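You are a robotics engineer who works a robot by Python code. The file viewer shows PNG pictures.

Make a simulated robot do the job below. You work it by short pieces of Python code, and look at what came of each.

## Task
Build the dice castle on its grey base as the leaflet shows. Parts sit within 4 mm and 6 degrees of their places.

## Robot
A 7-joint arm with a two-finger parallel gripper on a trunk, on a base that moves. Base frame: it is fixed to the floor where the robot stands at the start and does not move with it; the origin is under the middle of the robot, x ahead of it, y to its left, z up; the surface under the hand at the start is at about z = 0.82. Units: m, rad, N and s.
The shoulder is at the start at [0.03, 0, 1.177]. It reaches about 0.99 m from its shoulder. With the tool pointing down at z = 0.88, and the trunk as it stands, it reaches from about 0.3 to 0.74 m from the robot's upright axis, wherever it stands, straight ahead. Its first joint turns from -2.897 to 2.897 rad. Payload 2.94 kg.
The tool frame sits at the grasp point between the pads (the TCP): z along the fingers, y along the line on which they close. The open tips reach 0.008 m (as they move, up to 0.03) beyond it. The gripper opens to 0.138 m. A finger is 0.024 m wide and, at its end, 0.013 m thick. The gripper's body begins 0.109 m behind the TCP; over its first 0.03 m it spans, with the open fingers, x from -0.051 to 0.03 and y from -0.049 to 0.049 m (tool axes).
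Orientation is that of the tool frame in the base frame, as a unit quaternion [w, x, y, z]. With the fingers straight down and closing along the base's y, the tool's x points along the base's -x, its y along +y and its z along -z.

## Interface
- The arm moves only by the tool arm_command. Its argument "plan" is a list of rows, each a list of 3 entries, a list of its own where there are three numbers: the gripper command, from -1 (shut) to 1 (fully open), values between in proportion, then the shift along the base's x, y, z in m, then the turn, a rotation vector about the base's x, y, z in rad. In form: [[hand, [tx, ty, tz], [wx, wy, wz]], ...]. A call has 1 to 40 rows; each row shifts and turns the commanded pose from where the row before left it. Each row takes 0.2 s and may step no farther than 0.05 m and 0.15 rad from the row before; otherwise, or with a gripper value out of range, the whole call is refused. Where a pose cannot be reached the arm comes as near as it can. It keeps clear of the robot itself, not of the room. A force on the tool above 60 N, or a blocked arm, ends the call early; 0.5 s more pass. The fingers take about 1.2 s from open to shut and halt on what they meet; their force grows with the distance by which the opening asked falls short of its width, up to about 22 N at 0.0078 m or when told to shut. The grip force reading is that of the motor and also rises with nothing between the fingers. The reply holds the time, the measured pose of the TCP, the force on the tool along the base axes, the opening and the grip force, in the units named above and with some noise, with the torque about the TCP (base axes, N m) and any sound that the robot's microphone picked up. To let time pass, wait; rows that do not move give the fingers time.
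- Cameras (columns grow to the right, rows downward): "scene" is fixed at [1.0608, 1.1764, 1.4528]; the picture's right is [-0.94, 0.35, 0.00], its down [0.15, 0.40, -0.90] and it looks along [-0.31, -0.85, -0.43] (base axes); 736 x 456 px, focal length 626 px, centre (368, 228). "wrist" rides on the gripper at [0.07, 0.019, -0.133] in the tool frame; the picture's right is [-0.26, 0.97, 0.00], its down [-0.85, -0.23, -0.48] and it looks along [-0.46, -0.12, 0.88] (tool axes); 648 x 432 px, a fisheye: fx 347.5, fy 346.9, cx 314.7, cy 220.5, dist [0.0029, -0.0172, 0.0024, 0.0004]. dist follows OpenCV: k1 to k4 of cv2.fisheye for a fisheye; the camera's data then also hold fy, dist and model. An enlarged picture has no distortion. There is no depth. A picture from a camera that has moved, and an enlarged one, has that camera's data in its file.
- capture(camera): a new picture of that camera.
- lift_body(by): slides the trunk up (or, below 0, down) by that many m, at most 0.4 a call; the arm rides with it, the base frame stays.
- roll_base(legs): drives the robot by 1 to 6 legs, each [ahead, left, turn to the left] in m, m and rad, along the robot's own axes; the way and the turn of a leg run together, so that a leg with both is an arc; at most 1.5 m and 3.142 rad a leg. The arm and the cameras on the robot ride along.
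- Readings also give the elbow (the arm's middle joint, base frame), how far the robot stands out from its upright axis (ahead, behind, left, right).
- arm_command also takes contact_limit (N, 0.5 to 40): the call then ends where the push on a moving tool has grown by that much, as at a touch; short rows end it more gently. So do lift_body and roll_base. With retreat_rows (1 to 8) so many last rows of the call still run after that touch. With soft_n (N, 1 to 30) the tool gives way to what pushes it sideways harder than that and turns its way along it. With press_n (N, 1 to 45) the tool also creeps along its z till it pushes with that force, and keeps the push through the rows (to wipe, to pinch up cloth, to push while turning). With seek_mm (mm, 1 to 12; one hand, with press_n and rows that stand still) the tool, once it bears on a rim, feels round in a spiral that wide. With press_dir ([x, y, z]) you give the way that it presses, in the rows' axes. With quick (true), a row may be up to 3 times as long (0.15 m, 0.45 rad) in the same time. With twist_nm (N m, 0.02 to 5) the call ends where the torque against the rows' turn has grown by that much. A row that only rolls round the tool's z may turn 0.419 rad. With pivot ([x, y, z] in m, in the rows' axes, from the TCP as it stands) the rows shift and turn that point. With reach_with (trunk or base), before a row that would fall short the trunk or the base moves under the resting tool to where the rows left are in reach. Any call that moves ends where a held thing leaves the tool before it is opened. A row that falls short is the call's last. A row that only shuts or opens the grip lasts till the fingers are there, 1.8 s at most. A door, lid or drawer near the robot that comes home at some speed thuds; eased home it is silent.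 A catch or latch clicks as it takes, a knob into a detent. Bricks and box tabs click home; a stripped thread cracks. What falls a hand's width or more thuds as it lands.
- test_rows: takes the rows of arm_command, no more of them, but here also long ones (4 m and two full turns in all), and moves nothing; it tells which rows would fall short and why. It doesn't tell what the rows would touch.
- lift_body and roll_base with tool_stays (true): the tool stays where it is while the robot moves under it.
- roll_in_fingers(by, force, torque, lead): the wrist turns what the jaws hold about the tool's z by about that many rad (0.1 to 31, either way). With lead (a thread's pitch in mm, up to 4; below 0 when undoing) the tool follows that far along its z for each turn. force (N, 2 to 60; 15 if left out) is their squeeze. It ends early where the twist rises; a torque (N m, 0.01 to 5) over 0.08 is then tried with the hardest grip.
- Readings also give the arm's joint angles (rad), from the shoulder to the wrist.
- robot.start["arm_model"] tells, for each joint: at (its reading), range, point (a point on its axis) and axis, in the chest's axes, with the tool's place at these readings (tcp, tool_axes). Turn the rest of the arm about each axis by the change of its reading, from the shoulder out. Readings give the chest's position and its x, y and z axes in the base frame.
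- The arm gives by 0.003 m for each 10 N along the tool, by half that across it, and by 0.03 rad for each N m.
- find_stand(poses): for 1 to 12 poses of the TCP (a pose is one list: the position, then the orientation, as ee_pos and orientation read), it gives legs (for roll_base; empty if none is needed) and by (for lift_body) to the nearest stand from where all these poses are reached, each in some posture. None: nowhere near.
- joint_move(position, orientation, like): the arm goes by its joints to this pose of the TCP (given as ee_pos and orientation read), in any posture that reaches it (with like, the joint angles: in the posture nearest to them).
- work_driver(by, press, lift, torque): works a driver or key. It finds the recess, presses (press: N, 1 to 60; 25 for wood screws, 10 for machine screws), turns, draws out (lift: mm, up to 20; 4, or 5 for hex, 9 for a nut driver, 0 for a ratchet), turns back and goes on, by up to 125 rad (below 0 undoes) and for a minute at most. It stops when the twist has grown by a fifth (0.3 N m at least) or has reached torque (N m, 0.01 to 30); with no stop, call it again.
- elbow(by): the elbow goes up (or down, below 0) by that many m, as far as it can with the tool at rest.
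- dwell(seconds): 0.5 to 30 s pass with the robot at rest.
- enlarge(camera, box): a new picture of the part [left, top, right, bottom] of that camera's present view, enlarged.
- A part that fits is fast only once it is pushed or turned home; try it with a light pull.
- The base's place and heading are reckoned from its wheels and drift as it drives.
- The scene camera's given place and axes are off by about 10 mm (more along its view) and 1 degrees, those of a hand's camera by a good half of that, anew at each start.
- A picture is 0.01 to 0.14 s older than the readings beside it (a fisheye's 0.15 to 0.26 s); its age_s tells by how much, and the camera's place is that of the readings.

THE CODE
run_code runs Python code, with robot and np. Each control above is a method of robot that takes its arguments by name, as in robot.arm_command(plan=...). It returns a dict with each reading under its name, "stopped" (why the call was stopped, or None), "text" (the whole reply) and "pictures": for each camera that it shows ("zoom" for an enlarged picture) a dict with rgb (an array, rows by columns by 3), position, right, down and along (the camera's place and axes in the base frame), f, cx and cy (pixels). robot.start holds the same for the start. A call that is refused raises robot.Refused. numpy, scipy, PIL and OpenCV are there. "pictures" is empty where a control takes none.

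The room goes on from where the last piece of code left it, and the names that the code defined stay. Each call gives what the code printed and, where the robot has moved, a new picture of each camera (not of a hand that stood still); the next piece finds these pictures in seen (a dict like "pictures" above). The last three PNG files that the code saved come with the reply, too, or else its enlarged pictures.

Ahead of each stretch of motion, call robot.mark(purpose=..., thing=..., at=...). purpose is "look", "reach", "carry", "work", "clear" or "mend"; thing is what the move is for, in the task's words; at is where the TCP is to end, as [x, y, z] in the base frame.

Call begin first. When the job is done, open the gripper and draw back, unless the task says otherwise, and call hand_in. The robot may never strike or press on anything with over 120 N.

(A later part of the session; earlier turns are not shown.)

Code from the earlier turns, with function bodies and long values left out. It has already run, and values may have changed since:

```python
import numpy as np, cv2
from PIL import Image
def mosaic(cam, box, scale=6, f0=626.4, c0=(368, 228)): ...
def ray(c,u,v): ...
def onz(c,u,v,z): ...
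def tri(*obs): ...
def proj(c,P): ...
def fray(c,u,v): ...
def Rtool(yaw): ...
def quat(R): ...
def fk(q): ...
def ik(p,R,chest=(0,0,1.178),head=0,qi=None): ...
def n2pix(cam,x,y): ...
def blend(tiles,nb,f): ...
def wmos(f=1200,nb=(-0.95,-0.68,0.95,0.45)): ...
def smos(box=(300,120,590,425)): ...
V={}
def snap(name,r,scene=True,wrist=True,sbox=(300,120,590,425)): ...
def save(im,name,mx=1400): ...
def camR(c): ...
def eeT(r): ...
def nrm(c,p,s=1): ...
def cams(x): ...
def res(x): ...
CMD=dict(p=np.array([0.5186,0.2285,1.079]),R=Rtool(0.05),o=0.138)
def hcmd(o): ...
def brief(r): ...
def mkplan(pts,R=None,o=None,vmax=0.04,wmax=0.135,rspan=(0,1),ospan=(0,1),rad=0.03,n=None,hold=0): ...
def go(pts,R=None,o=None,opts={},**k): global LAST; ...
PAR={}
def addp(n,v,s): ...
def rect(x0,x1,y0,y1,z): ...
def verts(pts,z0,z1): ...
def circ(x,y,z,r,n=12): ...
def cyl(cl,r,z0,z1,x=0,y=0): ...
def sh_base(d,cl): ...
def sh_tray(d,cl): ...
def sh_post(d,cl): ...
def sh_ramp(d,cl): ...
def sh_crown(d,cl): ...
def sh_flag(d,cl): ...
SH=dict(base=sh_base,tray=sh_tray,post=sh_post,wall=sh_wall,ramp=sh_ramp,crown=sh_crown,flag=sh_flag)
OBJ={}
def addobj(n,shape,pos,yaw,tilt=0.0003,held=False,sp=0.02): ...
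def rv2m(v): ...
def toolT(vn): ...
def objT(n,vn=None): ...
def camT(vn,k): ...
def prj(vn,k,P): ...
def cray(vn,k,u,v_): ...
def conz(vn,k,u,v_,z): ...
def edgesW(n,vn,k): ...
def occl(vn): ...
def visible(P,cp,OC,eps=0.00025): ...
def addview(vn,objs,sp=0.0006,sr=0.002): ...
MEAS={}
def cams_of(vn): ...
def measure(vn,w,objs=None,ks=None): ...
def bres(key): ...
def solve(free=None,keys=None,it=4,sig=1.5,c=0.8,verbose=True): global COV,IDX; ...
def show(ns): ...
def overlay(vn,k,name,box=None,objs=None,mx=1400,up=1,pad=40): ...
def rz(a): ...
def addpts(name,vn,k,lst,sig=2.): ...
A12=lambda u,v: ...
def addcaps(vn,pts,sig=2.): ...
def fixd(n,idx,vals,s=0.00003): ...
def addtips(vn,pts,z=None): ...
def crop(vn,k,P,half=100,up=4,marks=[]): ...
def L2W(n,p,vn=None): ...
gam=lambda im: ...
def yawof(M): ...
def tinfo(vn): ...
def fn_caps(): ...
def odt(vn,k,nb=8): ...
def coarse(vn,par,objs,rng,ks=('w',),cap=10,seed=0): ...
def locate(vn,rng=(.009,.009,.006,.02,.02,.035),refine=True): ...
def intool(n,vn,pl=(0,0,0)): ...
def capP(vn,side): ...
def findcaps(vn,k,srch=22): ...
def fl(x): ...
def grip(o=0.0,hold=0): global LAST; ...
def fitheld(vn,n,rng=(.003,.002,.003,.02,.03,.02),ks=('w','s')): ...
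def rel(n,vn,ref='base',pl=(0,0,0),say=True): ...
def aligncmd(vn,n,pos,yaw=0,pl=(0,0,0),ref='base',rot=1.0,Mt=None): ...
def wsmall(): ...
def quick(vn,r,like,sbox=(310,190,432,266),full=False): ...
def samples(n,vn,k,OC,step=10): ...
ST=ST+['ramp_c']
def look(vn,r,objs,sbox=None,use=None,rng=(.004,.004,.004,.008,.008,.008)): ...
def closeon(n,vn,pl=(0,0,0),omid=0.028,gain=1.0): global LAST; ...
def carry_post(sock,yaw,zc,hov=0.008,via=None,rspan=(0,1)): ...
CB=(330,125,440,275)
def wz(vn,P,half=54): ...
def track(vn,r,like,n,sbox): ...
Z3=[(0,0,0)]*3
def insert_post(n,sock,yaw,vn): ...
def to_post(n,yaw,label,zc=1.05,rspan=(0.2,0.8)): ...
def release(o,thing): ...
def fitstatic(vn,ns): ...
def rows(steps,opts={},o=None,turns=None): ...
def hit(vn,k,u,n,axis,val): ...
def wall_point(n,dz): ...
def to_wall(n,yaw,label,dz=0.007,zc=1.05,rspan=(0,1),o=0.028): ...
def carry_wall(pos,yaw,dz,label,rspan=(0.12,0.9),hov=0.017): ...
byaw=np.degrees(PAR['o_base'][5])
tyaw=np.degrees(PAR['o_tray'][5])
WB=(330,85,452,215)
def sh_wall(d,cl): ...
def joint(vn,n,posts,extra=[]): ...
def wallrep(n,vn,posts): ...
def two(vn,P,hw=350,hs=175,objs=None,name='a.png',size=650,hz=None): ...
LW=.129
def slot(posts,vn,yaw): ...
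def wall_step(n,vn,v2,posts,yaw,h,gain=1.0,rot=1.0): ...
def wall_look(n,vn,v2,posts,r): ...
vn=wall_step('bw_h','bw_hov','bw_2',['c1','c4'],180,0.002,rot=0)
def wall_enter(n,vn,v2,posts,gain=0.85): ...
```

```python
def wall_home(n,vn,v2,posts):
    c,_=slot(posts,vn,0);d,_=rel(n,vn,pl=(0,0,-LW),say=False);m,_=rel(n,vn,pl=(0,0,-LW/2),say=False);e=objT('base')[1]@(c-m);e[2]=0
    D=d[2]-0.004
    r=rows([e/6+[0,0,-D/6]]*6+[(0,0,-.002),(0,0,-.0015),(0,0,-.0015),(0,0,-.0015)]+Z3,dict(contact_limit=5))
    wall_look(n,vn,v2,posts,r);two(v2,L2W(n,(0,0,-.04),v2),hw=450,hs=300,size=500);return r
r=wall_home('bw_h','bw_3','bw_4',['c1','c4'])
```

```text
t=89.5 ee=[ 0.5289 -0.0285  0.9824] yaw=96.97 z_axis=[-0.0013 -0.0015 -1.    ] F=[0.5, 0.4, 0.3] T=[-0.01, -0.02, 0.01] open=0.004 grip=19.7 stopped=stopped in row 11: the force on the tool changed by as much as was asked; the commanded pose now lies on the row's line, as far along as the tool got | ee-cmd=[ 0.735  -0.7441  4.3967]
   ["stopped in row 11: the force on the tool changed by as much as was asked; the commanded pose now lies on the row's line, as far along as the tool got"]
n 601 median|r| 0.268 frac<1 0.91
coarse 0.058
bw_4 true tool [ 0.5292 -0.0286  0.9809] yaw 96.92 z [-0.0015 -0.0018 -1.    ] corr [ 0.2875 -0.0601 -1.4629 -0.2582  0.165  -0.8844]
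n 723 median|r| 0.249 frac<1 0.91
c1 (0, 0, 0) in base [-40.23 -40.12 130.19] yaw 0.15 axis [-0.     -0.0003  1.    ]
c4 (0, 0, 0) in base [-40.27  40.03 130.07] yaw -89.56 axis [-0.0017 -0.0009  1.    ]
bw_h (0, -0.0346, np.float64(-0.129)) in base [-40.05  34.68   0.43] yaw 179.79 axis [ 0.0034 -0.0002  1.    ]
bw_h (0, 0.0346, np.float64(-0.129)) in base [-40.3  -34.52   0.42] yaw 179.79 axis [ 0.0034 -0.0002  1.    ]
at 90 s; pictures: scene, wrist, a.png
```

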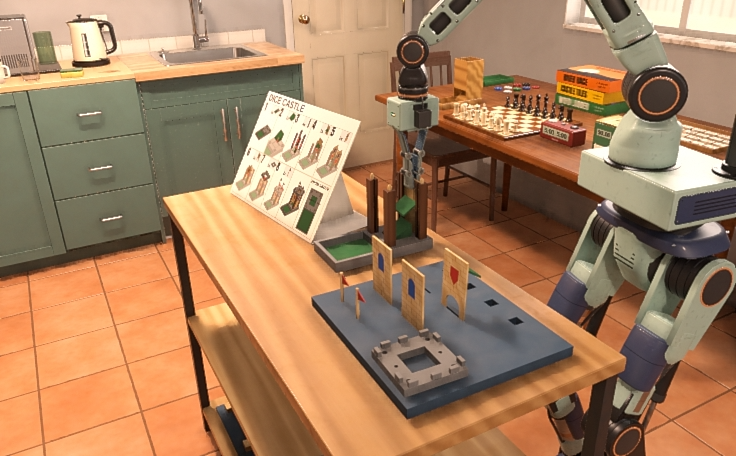

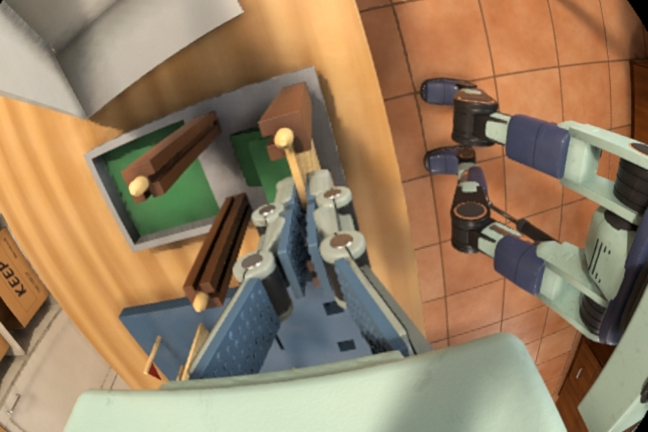

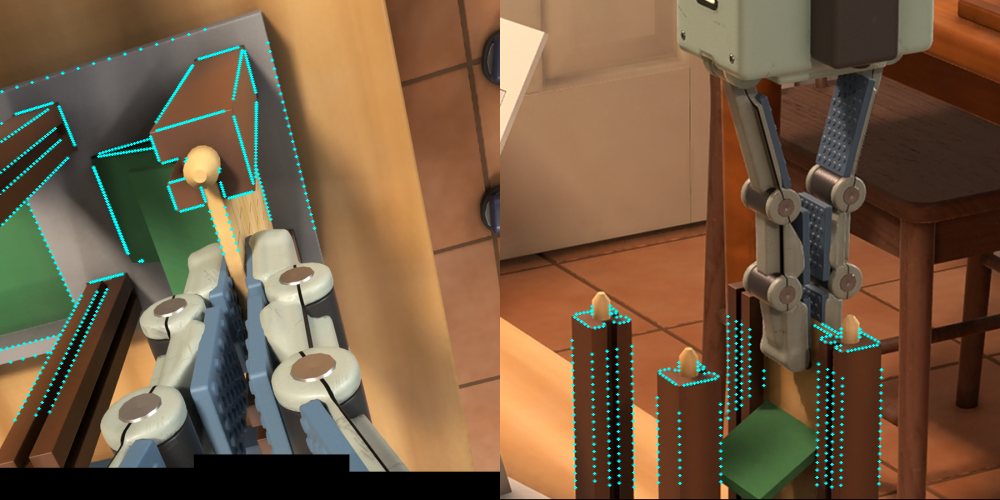

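```python
CMD['p']=CMD['p']+[0.0005,0,0]
r=release(0.022,'back wall')
r=to_wall('s1',Rtool(tyaw+90),'first window wall',o=0.022)
addobj('bw_c','wall',L2W('base',(-.04,0,.129)),byaw+180,0.02,sp=0.003);OBJ['bw_c']['extra']=OBJ['bw']['extra'];ST.append('bw_c')
look('s1_pre',r,ST,CB);intool('s1','s1_pre');fitstatic('s1_pre',['bw_c'])
assert np.linalg.norm((L2W('s1',(0,0,0))-toolT('s1_pre')[0])[:2])<0.004
r=closeon('s1','s1_pre',(0,0,-.121),omid=0.014,gain=0.7);assert 0.001<r['opening']<0.007
r=carry_wall((0,-.04),Rtool(byaw),0.0072,'first window wall')
ST.remove('s1');addobj('s1_h','wall',[0,0,-.007],-90,0.02,held=True,sp=0.003)
POSTS=['c1','c2','c3','c4']
def wall_hover(n,vn,r,posts):
    look(vn,r,ST+[n],WB,use=['base','tray','ramp_c']+POSTS);wz(vn,L2W(n,(0,0,-.13),vn)+toolT(vn)[1][:,0]*0.01)
    fitheld(vn,n,rng=(.002,.001,.002,.015,.02,.02));joint(vn,n,POSTS);wallrep(n,vn,posts)
    two(vn,L2W(n,(0,0,-.13),vn),hz=300,hs=130,size=500)
wall_hover('s1_h','s1_hov',r,['c1','c2'])
```

```text
grip t=90.0 ee=[ 0.5288 -0.0285  0.9823] yaw=96.97 z_axis=[-0.0013 -0.0015 -1.    ] F=[1.0, 0.1, 0.4] T=[-0.01, 0.01, 0.01] open=0.0221 grip=0.1 stopped=None | ee-cmd=[ 0.135  -0.7441 -0.1   ]
16 rows t=93.3 ee=[0.6945 0.2061 0.9563] yaw=96.97 z_axis=[-0.0013 -0.0015 -1.    ] F=[-0.4, -0.9, -0.6] T=[-0.01, 0.03, 0.02] open=0.0221 grip=0.1 stopped=None | ee-cmd=[ 1.2864 -1.8907 -1.5776]
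   ['mean force: [-0.02, -0.04, -0.2]', "joints allow a turn about the tool's z of: [5.236, -1.92]"]
n 250 median|r| 0.258 frac<1 0.9
coarse 0.022
s1_pre true tool [0.6929 0.207  0.9556] yaw 96.99 z [-0.002  -0.0018 -1.    ] corr [-1.65    0.8655 -0.7    -0.3094  0.6942  0.3021]
s1 in hand frame (mm) [ 1.27 -0.45 -4.72] yaw -89.68 axis [0.0008 0.0026 1.    ]
bw_c (0, 0, 0) in base [-40.12   0.   129.13] yaw 179.92 axis [0.0006 0.0001 1.    ]
close t=94.3 ee=[0.6946 0.208  0.9561] yaw=97.22 z_axis=[-0.0026 -0.003  -1.    ] F=[-0.3, 0.4, -0.2] T=[-0.01, 0.03, -0.02] open=0.004 grip=19.8 stopped=None | ee-cmd=[ 1.1319 -0.7083 -1.7776]
21 rows t=98.6 ee=[ 0.5753 -0.0631  1.1255] yaw=6.88 z_axis=[-0.0018 -0.0041 -1.    ] F=[0.2, -0.5, -0.5] T=[0.0, 0.0, -0.02] open=0.004 grip=19.6 stopped=None | ee-cmd=[ 1.6605  0.3585 -1.5926]
   ['mean force: [-0.17, 0.13, -0.39]', "joints allow a turn about the tool's z of: [4.363, -2.443]"]
n 534 median|r| 0.301 frac<1 0.93
coarse 0.044
s1_hov true tool [ 0.5741 -0.0642  1.1256] yaw 6.92 z [-0.004  -0.0037 -1.    ] corr [-1.2477 -1.0799  0.0741  0.4002  2.2434  0.6131]
n 307 median|r| 0.245 frac<1 0.92
coarse 0.112
o_s1_h [  0.86  -0.11  -4.14  -0.02  -0.13 -90.11] +- [0.06 0.06 0.11 0.03 0.05 0.1 ]
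n 1416 median|r| 0.227 frac<1 0.94
c1 (0, 0, 0) in base [-40.2  -40.14 130.15] yaw -0.01 axis [-0.0004  0.0002  1.    ]
c2 (0, 0, 0) in base [ 40.06 -39.82 130.17] yaw 90.16 axis [0.0013 0.0003 1.    ]
s1_h (0, -0.0346, np.float64(-0.129)) in base [-33.65 -41.07 148.98] yaw -90.24 axis [0.0024 0.0039 1.    ]
s1_h (0, 0.0346, np.float64(-0.129)) in base [ 35.55 -41.36 148.82] yaw -90.24 axis [0.0024 0.0039 1.    ]
at 99 s; pictures: scene, wrist, a.png
```

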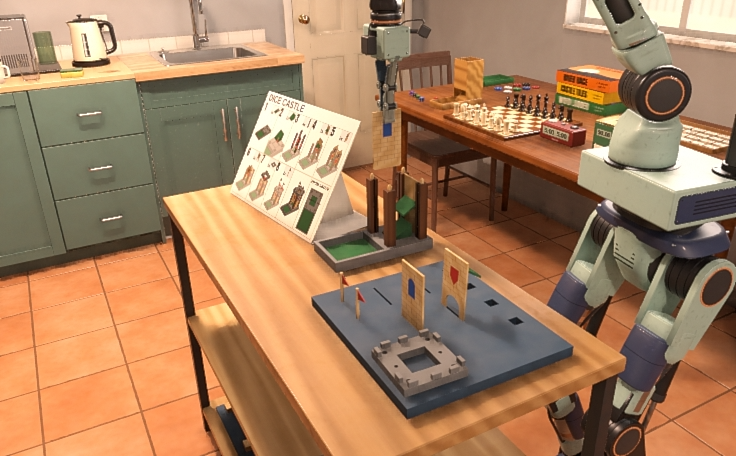

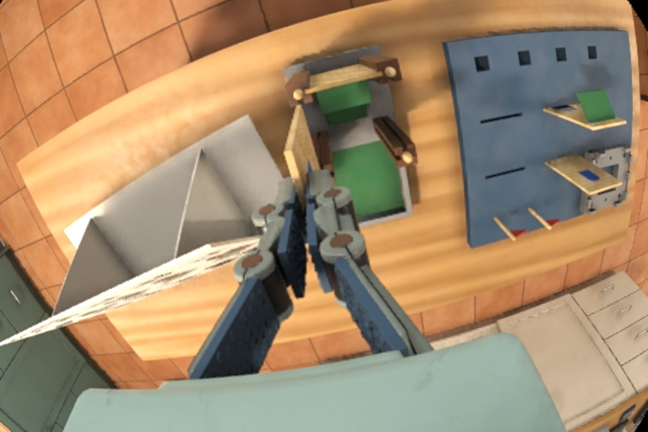

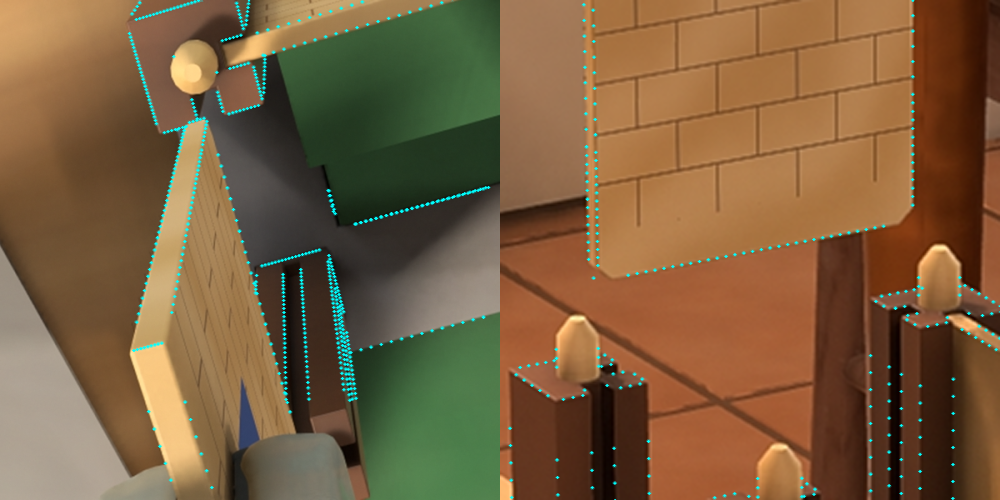

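```python
vn=wall_step('s1_h','s1_hov','s1_2',['c1','c2'],-90,0.0025,rot=0.8)
```

```text
shift mm [ -1.38   0.66 -16.24] turn mrad [ 3.3 -1.5  6.6]
6 rows t=99.9 ee=[ 0.5722 -0.0636  1.1091] yaw=7.34 z_axis=[-0.0001  0.002  -1.    ] F=[-0.6, -0.2, 0.0] T=[-0.03, -0.06, 0.01] open=0.004 grip=19.3 stopped=None | ee-cmd=[-0.062  -0.8    -1.7549]
   ['mean force: [0.12, 0.31, -0.25]', "joints allow a turn about the tool's z of: [4.363, -2.443]"]
n 509 median|r| 0.211 frac<1 0.93
coarse 0.036
s1_2 true tool [ 0.5721 -0.0636  1.1099] yaw 7.41 z [-0.0013  0.0038 -1.    ] corr [-0.0986  0.0098  0.808   1.8083  1.1901  1.1739]
n 872 median|r| 0.22 frac<1 0.92
c1 (0, 0, 0) in base [-40.2  -40.14 130.15] yaw -0.01 axis [-0.0004  0.0002  1.    ]
c2 (0, 0, 0) in base [ 40.06 -39.82 130.17] yaw 90.16 axis [0.0013 0.0003 1.    ]
s1_h (0, -0.0346, np.float64(-0.129)) in base [-35.08 -39.7  133.38] yaw -89.73 axis [-0.002  -0.0035  1.    ]
s1_h (0, 0.0346, np.float64(-0.129)) in base [ 34.12 -39.38 133.52] yaw -89.73 axis [-0.002  -0.0035  1.    ]
at 100 s; pictures: scene, wrist, a.png
```

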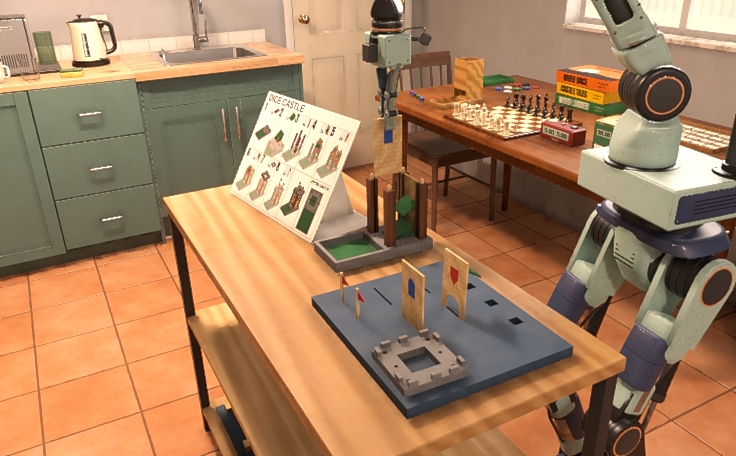

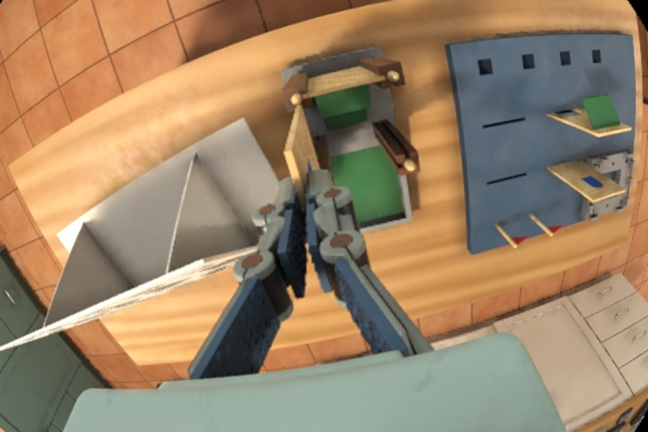

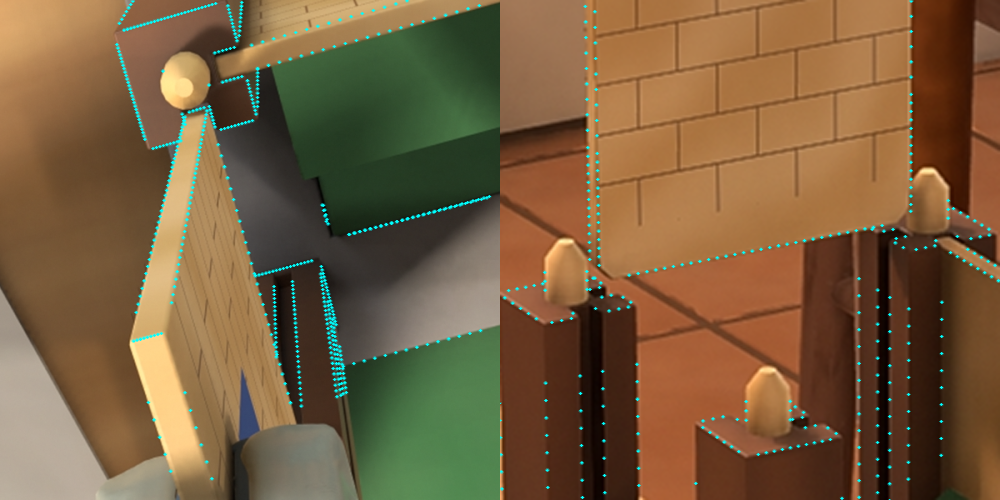

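```python
def wall_finish(n,pre,posts):
    r=wall_enter(n,pre+'_2',pre+'_3',posts)
    d,_=rel(n,pre+'_3',pl=(0,0,-LW),say=False)
    if r['stopped'] is None and d[2]<0.126: r=wall_home(n,pre+'_3',pre+'_4',posts)
    return r
r=wall_finish('s1_h','s1',['c1','c2'])
```

```text
err [ 0.4581 -0.3871  0.    ]
t=101.9 ee=[ 0.5741 -0.0648  1.0973] yaw=7.34 z_axis=[-0.0001  0.002  -1.    ] F=[0.3, 0.4, -0.6] T=[0.02, -0.02, 0.05] open=0.004 grip=19.4 stopped=None | ee-cmd=[ 1.4486 -1.671  -1.3549]
   ['mean force: [-0.03, 0.28, -0.27]']
n 522 median|r| 0.203 frac<1 0.92
coarse 0.04
s1_3 true tool [ 0.5736 -0.0642  1.0975] yaw 7.41 z [-0.0012  0.0037 -1.    ] corr [-0.4804  0.6158  0.198   1.7513  1.0933  1.1639]
n 869 median|r| 0.223 frac<1 0.92
c1 (0, 0, 0) in base [-40.2  -40.14 130.15] yaw -0.01 axis [-0.0004  0.0002  1.    ]
c2 (0, 0, 0) in base [ 40.06 -39.82 130.17] yaw 90.16 axis [0.0013 0.0003 1.    ]
s1_h (0, -0.0346, np.float64(-0.129)) in base [-33.78 -40.4  120.99] yaw -89.81 axis [-0.0013 -0.0039  1.    ]
s1_h (0, 0.0346, np.float64(-0.129)) in base [ 35.42 -40.18 121.08] yaw -89.81 axis [-0.0013 -0.0039  1.    ]
t=108.1 ee=[ 0.5733 -0.0638  0.9764] yaw=7.34 z_axis=[-0.0001  0.002  -1.    ] F=[0.1, -0.3, 0.5] T=[0.0, 0.04, 0.0] open=0.004 grip=19.6 stopped=stopped in row 11: the force on the tool changed by as much as was asked; the commanded pose now lies on the row's line, as far along as the tool got | ee-cmd=[ 1.5232 -1.1329  1.2771]
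   ["stopped in row 11: the force on the tool changed by as much as was asked; the commanded pose now lies on the row's line, as far along as the tool got"]
n 662 median|r| 0.315 frac<1 0.89
coarse 0.037
s1_4 true tool [ 0.5733 -0.0635  0.9772] yaw 7.42 z [-0.0026  0.0035 -1.    ] corr [0.0486 0.2604 0.7556 1.5278 2.4851 1.342 ]
n 754 median|r| 0.315 frac<1 0.89
c1 (0, 0, 0) in base [-40.2  -40.14 130.15] yaw -0.01 axis [-0.0004  0.0002  1.    ]
c2 (0, 0, 0) in base [ 40.06 -39.82 130.17] yaw 90.16 axis [0.0013 0.0003 1.    ]
s1_h (0, -0.0346, np.float64(-0.129)) in base [-33.95 -39.8    0.09] yaw -89.66 axis [-0.0074 -0.0048  1.    ]
s1_h (0, 0.0346, np.float64(-0.129)) in base [ 35.25 -39.39   0.6 ] yaw -89.66 axis [-0.0074 -0.0048  1.    ]
at 108 s; pictures: scene, wrist, a.png
```

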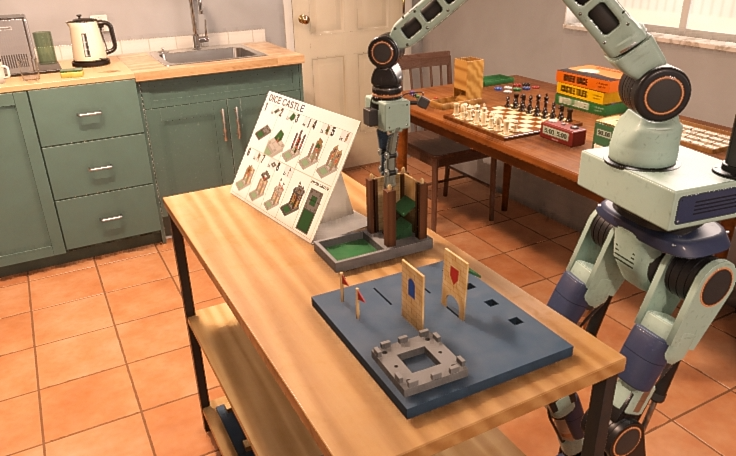

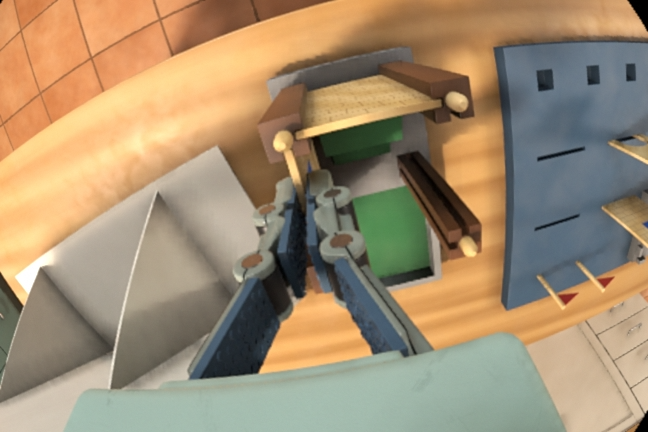

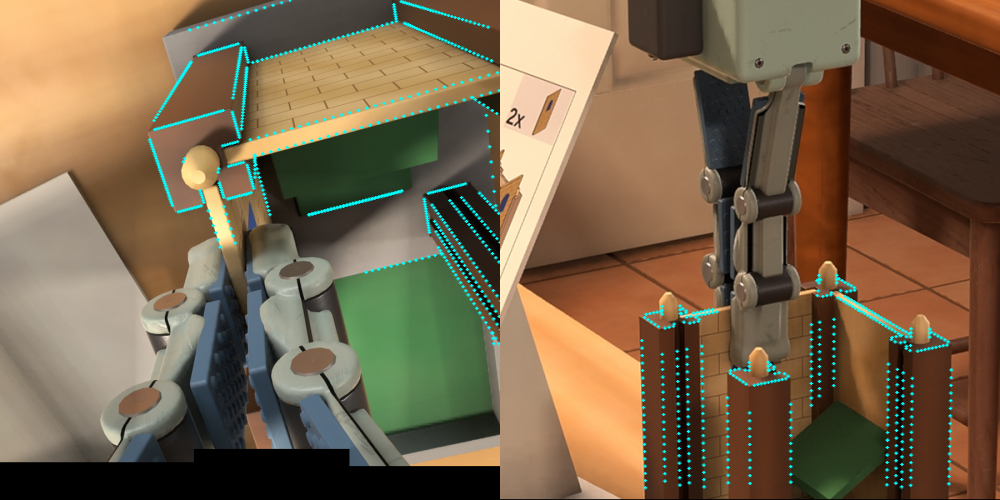

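```python
CMD['p']=CMD['p']+[0.0003,-0.0005,0]
r=release(0.022,'first window wall')
r=to_wall('s2',Rtool(tyaw-90),'second window wall',o=0.022,rspan=(0.14,0.88))
addobj('s1_c','wall',L2W('base',(0,-.04,.129)),byaw-90,0.02,sp=0.003);ST.append('s1_c')
look('s2_pre',r,ST,CB);intool('s2','s2_pre');fitstatic('s2_pre',['s1_c'])
assert np.linalg.norm((L2W('s2',(0,0,0))-toolT('s2_pre')[0])[:2])<0.004
dz=toolT('s2_pre')[0][2]-L2W('s2',(0,0,0))[2]-0.0005
r=closeon('s2','s2_pre',(0,0,-.121),omid=0.014,gain=0.7);assert 0.001<r['opening']<0.007
r=carry_wall((0,.04),Rtool(byaw),dz,'second window wall')
ST.remove('s2');addobj('s2_h','wall',[0,0,-dz],90,0.02,held=True,sp=0.003)
wall_hover('s2_h','s2_hov',r,['c4','c3'])
```

```text
grip t=108.9 ee=[ 0.5733 -0.0638  0.9764] yaw=7.34 z_axis=[-0.0001  0.002  -1.    ] F=[-0.7, 0.3, -0.6] T=[0.03, -0.01, 0.0] open=0.022 grip=0.1 stopped=None | ee-cmd=[ 1.2232 -0.6329  0.    ]
21 rows t=113.2 ee=[0.6802 0.3175 0.9591] yaw=-82.78 z_axis=[ 0.0008  0.01   -0.9999] F=[-0.2, 0.6, 0.0] T=[-0.01, 0.01, 0.01] open=0.022 grip=0.1 stopped=None | ee-cmd=[ 0.94   -0.0859  1.1916]
   ['mean force: [-0.02, 0.01, -0.31]', "joints allow a turn about the tool's z of: [1.92, -5.236]"]
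n 362 median|r| 0.273 frac<1 0.98
coarse 0.028
s2_pre true tool [0.6801 0.3178 0.9589] yaw -82.80 z [-0.0015  0.0073 -1.    ] corr [-0.1186  0.3331 -0.2372 -2.7203  2.2662 -0.2579]
s2 in hand frame (mm) [ 0.33 -1.01 -7.95] yaw 90.18 axis [-0.0063 -0.0019  1.    ]
s1_c (0, 0, 0) in base [ -0.   -40.12 129.23] yaw -90.09 axis [-0.0002  0.0007  1.    ]
close t=114.2 ee=[0.6801 0.3175 0.9591] yaw=-82.78 z_axis=[ 0.0008  0.01   -0.9999] F=[-1.0, -0.3, 0.4] T=[0.0, 0.04, -0.01] open=0.004 grip=20.0 stopped=None | ee-cmd=[1.415  0.0872 1.1916]
21 rows t=118.5 ee=[0.5657 0.0151 1.1268] yaw=6.88 z_axis=[ 0.0002 -0.004  -1.    ] F=[-0.3, 0.7, -0.4] T=[0.01, 0.04, -0.02] open=0.004 grip=19.5 stopped=None | ee-cmd=[ 1.8759 -0.8371 -0.5481]
   ['mean force: [0.39, -0.31, -0.21]', "joints allow a turn about the tool's z of: [4.363, -2.618]"]
n 439 median|r| 0.278 frac<1 0.9
coarse 0.053
s2_hov true tool [0.5654 0.0153 1.1278] yaw 6.82 z [-0.0016 -0.0044 -1.    ] corr [-0.2761  0.173   1.0042 -0.4076  1.8637 -1.0613]
n 313 median|r| 0.261 frac<1 0.84
coarse 0.062
o_s2_h [ 0.45 -0.23 -8.43  0.16 -0.49 89.92] +- [0.07 0.06 0.12 0.03 0.05 0.1 ]
n 1350 median|r| 0.243 frac<1 0.91
c4 (0, 0, 0) in base [-40.21  39.89 130.06] yaw -89.43 axis [-0.0007 -0.0004  1.    ]
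c3 (0, 0, 0) in base [ 39.69  40.11 130.1 ] yaw -179.76 axis [-0.0001  0.0006  1.    ]
s2_h (0, -0.0346, np.float64(-0.129)) in base [ 37.32  38.45 147.01] yaw 89.70 axis [-0.0063  0.0008  1.    ]
s2_h (0, 0.0346, np.float64(-0.129)) in base [-31.87  38.81 146.57] yaw 89.70 axis [-0.0063  0.0008  1.    ]
at 119 s; pictures: scene, wrist, a.png
```

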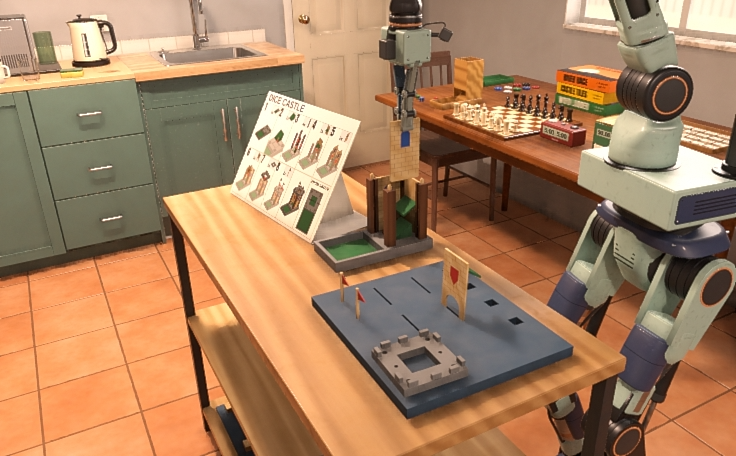

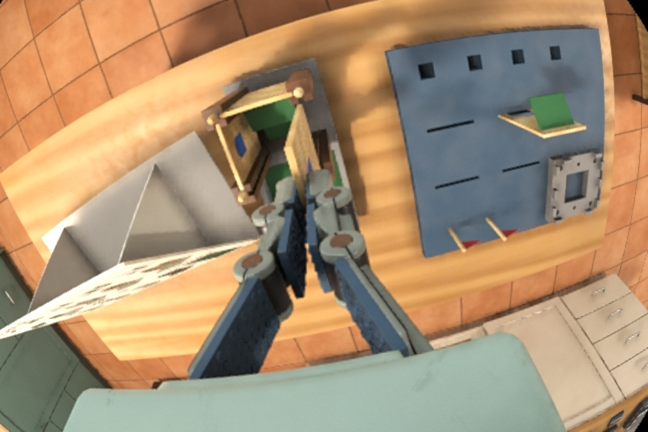

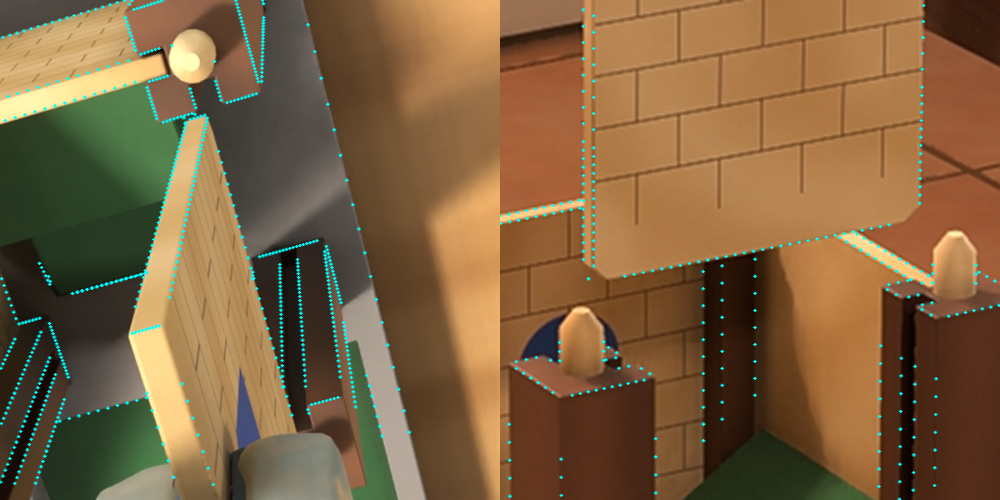

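```python
def wall_step(n,vn,v2,posts,yaw,h,gain=1.0,rot=1.0):
    c,y=slot(posts,vn,yaw)
    p,R_=aligncmd(vn,n,c+[0,0,h],y,(0,0,-LW),rot=rot);d=(p-CMD['p'])*[gain,gain,1];rv=(R_*CMD['R'].inv()).as_rotvec()
    r=rows([d*[.7,.7,.25],d*[.3,.3,.45],d*[0,0,.3]]+Z3,turns=[rv*.7,rv*.3]+[np.zeros(3)]*4);return wall_look(n,vn,v2,posts,r)
vn=wall_step('s2_h','s2_hov','s2_2',['c4','c3'],90,0.0025,rot=0.8)
```

```text
shift mm [ -2.43   0.99 -14.2 ] turn mrad [-0.   5.1  6.4]
t=119.8 ee=[0.5633 0.0155 1.1124] yaw=7.34 z_axis=[-0.01   -0.0006 -1.    ] F=[0.6, -0.9, -0.7] T=[0.01, -0.02, -0.03] open=0.004 grip=19.9 stopped=None | ee-cmd=[ 1.9094 -1.4292 -0.7448]
   ['mean force: [0.06, 0.11, -0.43]']
n 410 median|r| 0.236 frac<1 0.89
coarse 0.058
s2_2 true tool [0.5629 0.0161 1.1127] yaw 7.33 z [-0.0104 -0.     -0.9999] corr [-0.3949  0.6214  0.325   0.5905  0.4294 -0.1077]
n 806 median|r| 0.261 frac<1 0.88
c4 (0, 0, 0) in base [-40.21  39.89 130.06] yaw -89.43 axis [-0.0007 -0.0004  1.    ]
c3 (0, 0, 0) in base [ 39.69  40.11 130.1 ] yaw -179.76 axis [-0.0001  0.0006  1.    ]
s2_h (0, -0.0346, np.float64(-0.129)) in base [ 33.7   40.74 132.02] yaw 90.18 axis [ 0.0021 -0.0035  1.    ]
s2_h (0, 0.0346, np.float64(-0.129)) in base [-35.5   40.51 132.16] yaw 90.18 axis [ 0.0021 -0.0035  1.    ]
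at 120 s; pictures: scene, wrist, a.png
```

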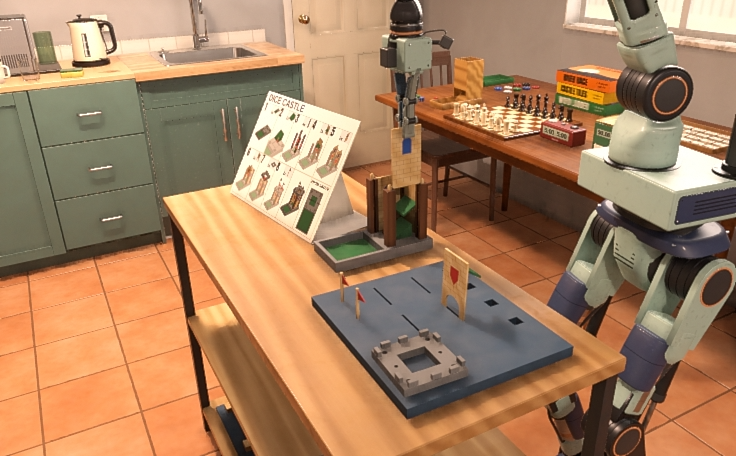

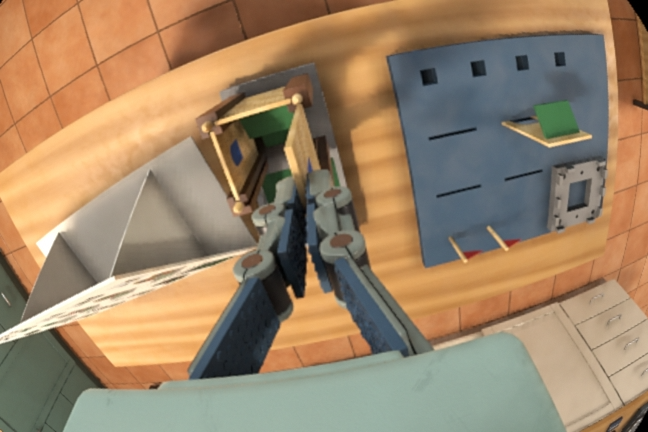

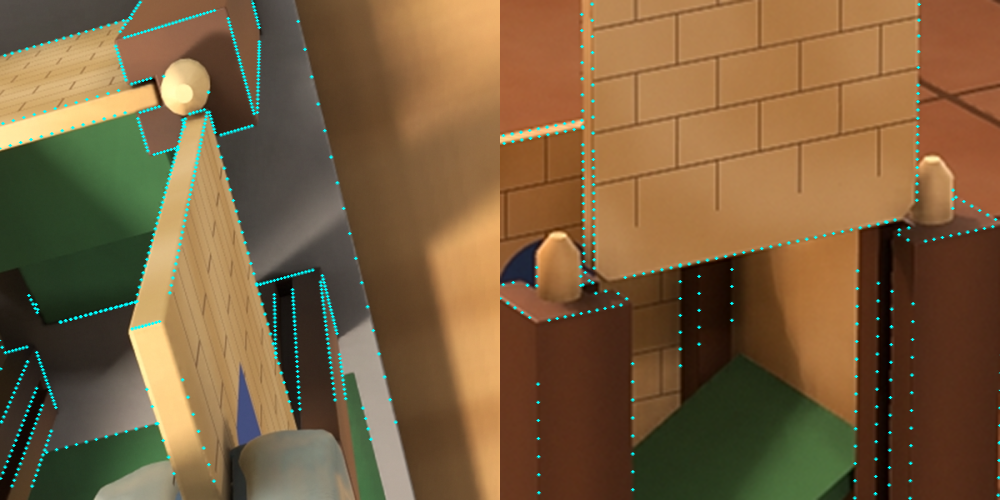

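```python
r=wall_finish('s2_h','s2',['c4','c3'])
```

```text
err [ 0.718  -0.5404  0.    ]
t=121.8 ee=[0.5639 0.0165 1.1003] yaw=7.34 z_axis=[-0.01   -0.0006 -1.    ] F=[-0.3, 0.2, -1.1] T=[0.02, 0.01, -0.02] open=0.004 grip=19.9 stopped=None | ee-cmd=[ 1.899   0.0301 -0.6448]
   ['mean force: [0.02, -0.12, -0.06]']
n 410 median|r| 0.359 frac<1 0.87
coarse 0.069
s2_3 true tool [0.5634 0.0162 1.1005] yaw 7.36 z [-0.0108  0.0011 -0.9999] corr [-0.5085 -0.2578  0.2407  1.7258  0.8405  0.4115]
n 794 median|r| 0.317 frac<1 0.87
c4 (0, 0, 0) in base [-40.21  39.89 130.06] yaw -89.43 axis [-0.0007 -0.0004  1.    ]
c3 (0, 0, 0) in base [ 39.69  40.11 130.1 ] yaw -179.76 axis [-0.0001  0.0006  1.    ]
s2_h (0, -0.0346, np.float64(-0.129)) in base [ 34.13  40.95 120.13] yaw 90.20 axis [ 0.0021 -0.0037  1.    ]
s2_h (0, 0.0346, np.float64(-0.129)) in base [-35.07  40.7  120.28] yaw 90.20 axis [ 0.0021 -0.0037  1.    ]
t=128.1 ee=[0.563  0.0155 0.9815] yaw=7.45 z_axis=[-0.0081  0.0015 -1.    ] F=[-0.1, 0.7, -0.1] T=[0.01, -0.01, 0.01] open=0.004 grip=20.0 stopped=stopped in row 12: the force on the tool changed by as much as was asked; the commanded pose now lies on the row's line, as far along as the tool got | ee-cmd=[ 0.857  -0.3968  3.2573]
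   ['mean force: [-0.83, -0.09, 4.78]', "stopped in row 12: the force on the tool changed by as much as was asked; the commanded pose now lies on the row's line, as far along as the tool got"]
n 379 median|r| 0.384 frac<1 0.85
coarse 0.053
s2_4 true tool [0.5631 0.0156 0.9814] yaw 7.27 z [-0.0099 -0.0017 -1.    ] corr [ 0.1171  0.0743 -0.1469 -3.1658  1.744  -3.154 ]
n 488 median|r| 0.351 frac<1 0.85
c4 (0, 0, 0) in base [-40.21  39.89 130.06] yaw -89.43 axis [-0.0007 -0.0004  1.    ]
c3 (0, 0, 0) in base [ 39.69  40.11 130.1 ] yaw -179.76 axis [-0.0001  0.0006  1.    ]
s2_h (0, -0.0346, np.float64(-0.129)) in base [33.41 39.96  0.53] yaw 90.13 axis [ 0.0047 -0.0026  1.    ]
s2_h (0, 0.0346, np.float64(-0.129)) in base [-35.79  39.79   0.85] yaw 90.13 axis [ 0.0047 -0.0026  1.    ]
at 128 s; pictures: scene, wrist, a.png
```

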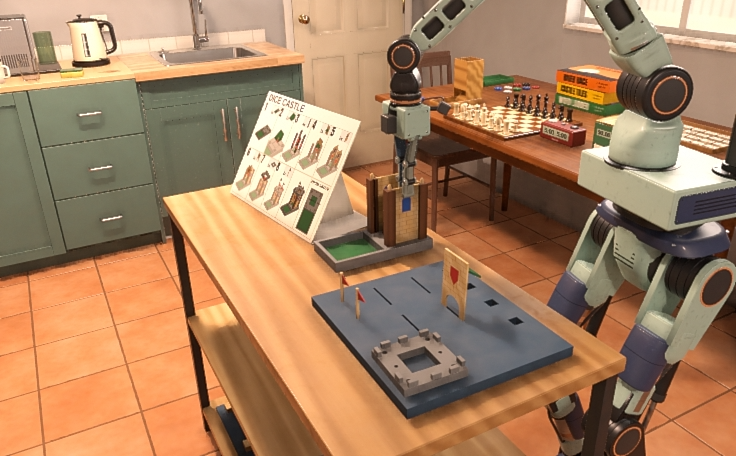

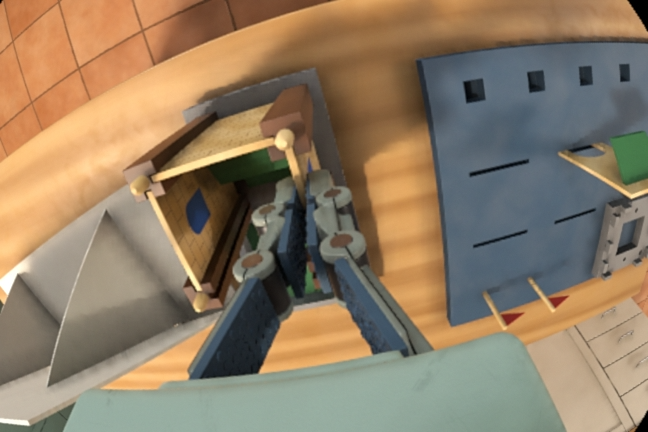

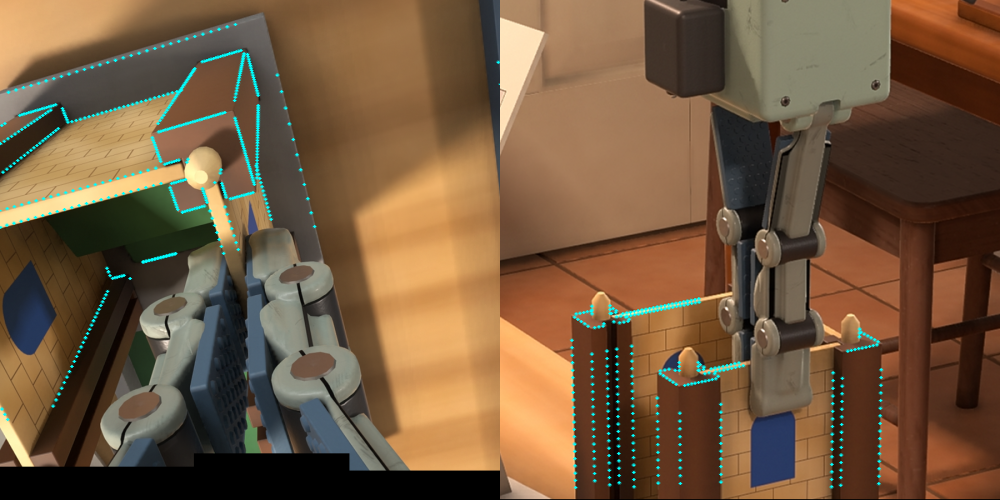

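```python
CMD['p']=CMD['p']+[0.001,-0.0003,0]
r=release(0.022,'second window wall')
r=to_wall('gw',Rtool(tyaw-90),'gate wall',dz=0.018,o=0.026,rspan=(0.14,0.88))
addobj('s2_c','wall',L2W('base',(0,.04,.129)),byaw+90,0.02,sp=0.003);ST.append('s2_c')
look('gw_pre',r,ST,(330,125,490,290));intool('gw','gw_pre');intool('gw','gw_pre',(0,0,-.121))
p,R_=toolT('bw_hov');a=crop('bw_hov','s',p+R_@[0,0,.025],60,4,[p+R_@np.array([-.012,-.003,z]) for z in(.026,.028,.030,.032)])
p,R_=toolT('gw_pre');b=crop('gw_pre','s',p+R_@[0,0,.025],100,2.4);c=crop('gw_pre','w',p+R_@[0,0,.025],300,.8)
Image.fromarray(np.hstack([a,b,c])).save('a.png')
```

```text
grip t=128.9 ee=[0.563  0.0156 0.9816] yaw=7.45 z_axis=[-0.0081  0.0015 -1.    ] F=[-0.6, 0.7, 0.3] T=[0.03, 0.0, 0.01] open=0.022 grip=0.1 stopped=None | ee-cmd=[-0.143   0.0032  0.1   ]
20 rows t=133.0 ee=[0.5961 0.3054 0.9687] yaw=-82.78 z_axis=[ 0.0013  0.0015 -1.    ] F=[-0.1, 0.7, -0.3] T=[0.01, 0.02, -0.02] open=0.025 grip=0.0 stopped=None | ee-cmd=[ 1.4912 -1.0971 -0.1725]
   ['mean force: [-0.22, 0.24, -0.04]', "joints allow a turn about the tool's z of: [2.094, -5.411]"]
n 242 median|r| 0.2 frac<1 0.98
coarse 0.021
gw_pre true tool [0.5956 0.3059 0.9688] yaw -82.73 z [ 0.0017  0.0008 -1.    ] corr [-0.5131  0.5469  0.0655 -0.7041 -0.4075  0.9225]
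gw in hand frame (mm) [ -0.65  -4.54 -17.89] yaw 89.98 axis [-0.0005 -0.028   0.9996]
gw in hand frame (mm) [  -0.59   -1.15 -138.84] yaw 89.98 axis [-0.0005 -0.028   0.9996]
at 133 s; pictures: scene, wrist, a.png
```

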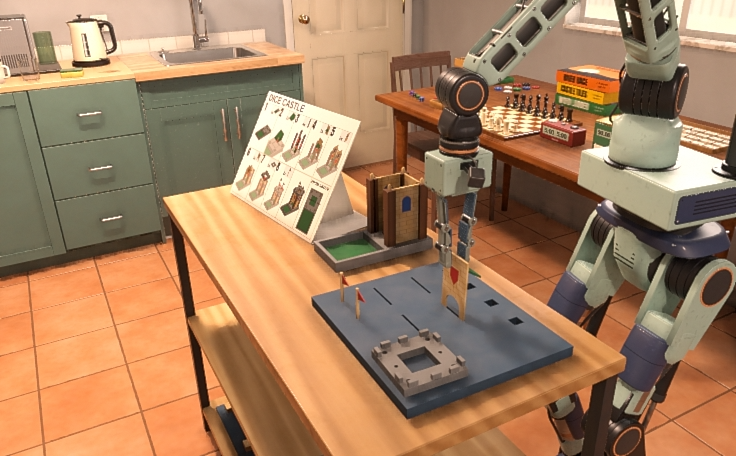

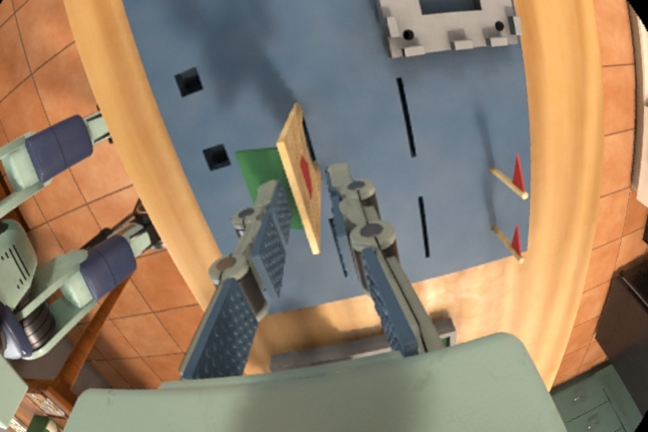

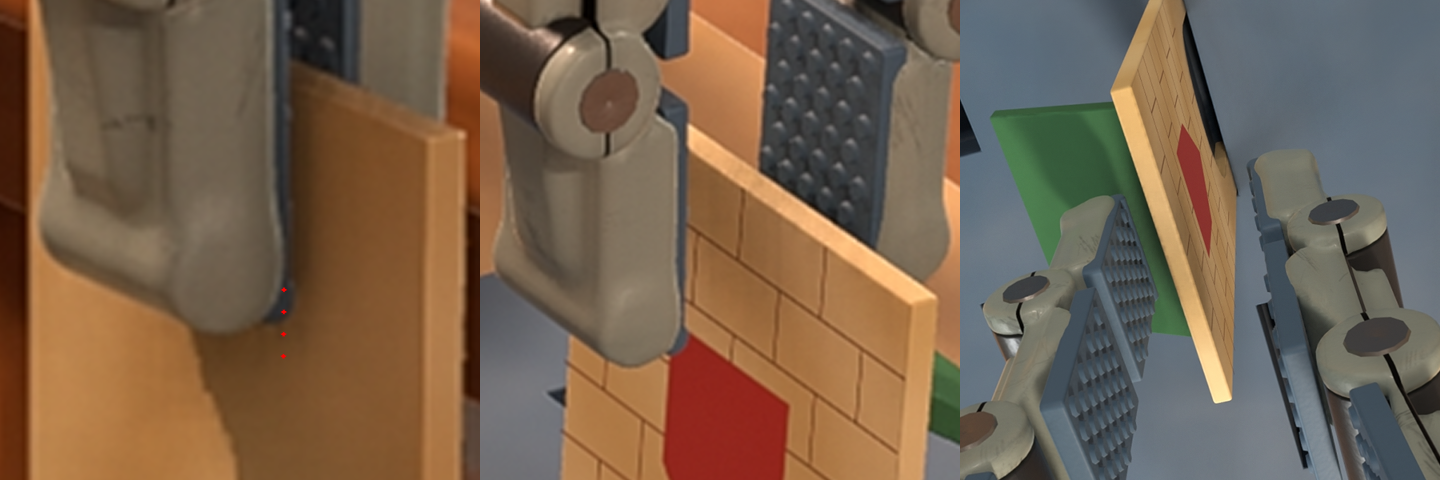

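```python
def closeon(n,vn,pl=(0,0,0),omid=0.028,gain=1.0,dz=0):
    global LAST
    p,_=toolT(vn);d=(L2W(n,pl)-p)*gain;d[2]=dz
    r=robot.arm_command(plan=[[hcmd(omid),[float(x) for x in d],[0,0,0]],[-1,[0,0,0],[0,0,0]]]);CMD['o']=0;CMD['p']=CMD['p']+d;LAST=r;print('close',brief(r));return r
r=closeon('gw','gw_pre',(0,0,-.121),omid=0.017,gain=0.8,dz=-0.0012);assert 0.001<r['opening']<0.007
dz=r['ee_pos'][2]-0.9509
r=carry_wall((.04,0),Rtool(byaw-90),dz,'gate wall',rspan=(0,1))
ST.remove('gw');addobj('gw_h','wall',[0,0,-dz],90,0.02,held=True,sp=0.003);OBJ['gw_h']['extra']=OBJ['gw']['extra']
wall_hover('gw_h','gw_hov',r,['c2','c3']);fitstatic('gw_hov',['s2_c'])
```

```text
close t=133.7 ee=[0.5951 0.3078 0.9671] yaw=-82.78 z_axis=[ 0.0013  0.0015 -1.    ] F=[0.0, 0.5, 0.0] T=[0.02, -0.01, 0.01] open=0.0038 grip=19.4 stopped=None | ee-cmd=[ 1.2737  0.8628 -0.5725]
18 rows t=137.4 ee=[ 0.6095 -0.0206  1.1344] yaw=-83.19 z_axis=[ 0.0027  0.003  -1.    ] F=[-1.0, 0.0, 0.0] T=[-0.02, 0.01, 0.01] open=0.0038 grip=19.8 stopped=None | ee-cmd=[ 1.0696 -1.747  -1.6895]
   ['mean force: [0.27, -0.18, -0.26]', "joints allow a turn about the tool's z of: [2.618, -4.189]"]
n 416 median|r| 0.316 frac<1 0.88
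coarse 0.045
gw_hov true tool [ 0.6092 -0.0202  1.1353] yaw -83.16 z [ 0.0006  0.0033 -1.    ] corr [-0.2703  0.3624  0.8639  0.3004  2.0677  0.5447]
n 260 median|r| 0.711 frac<1 0.66
coarse 0.178
o_gw_h [  0.93  -0.13 -15.99   0.26  -0.05  89.91] +- [0.09 0.06 0.22 0.04 0.07 0.09]
n 1126 median|r| 0.242 frac<1 0.93
c2 (0, 0, 0) in base [ 40.11 -40.01 130.2 ] yaw 89.85 axis [-0.0015 -0.0106  0.9999]
c3 (0, 0, 0) in base [ 39.79  39.97 130.14] yaw 179.72 axis [-0.0014 -0.0037  1.    ]
gw_h (0, -0.0346, np.float64(-0.129)) in base [ 41.   -36.74 146.59] yaw -0.44 axis [-0.0048 -0.0041  1.    ]
gw_h (0, 0.0346, np.float64(-0.129)) in base [ 41.53  32.46 146.87] yaw -0.44 axis [-0.0048 -0.0041  1.    ]
s2_c (0, 0, 0) in base [  0.    39.77 129.5 ] yaw 90.27 axis [-0.0007 -0.0011  1.    ]
at 137 s; pictures: scene, wrist, a.png
```

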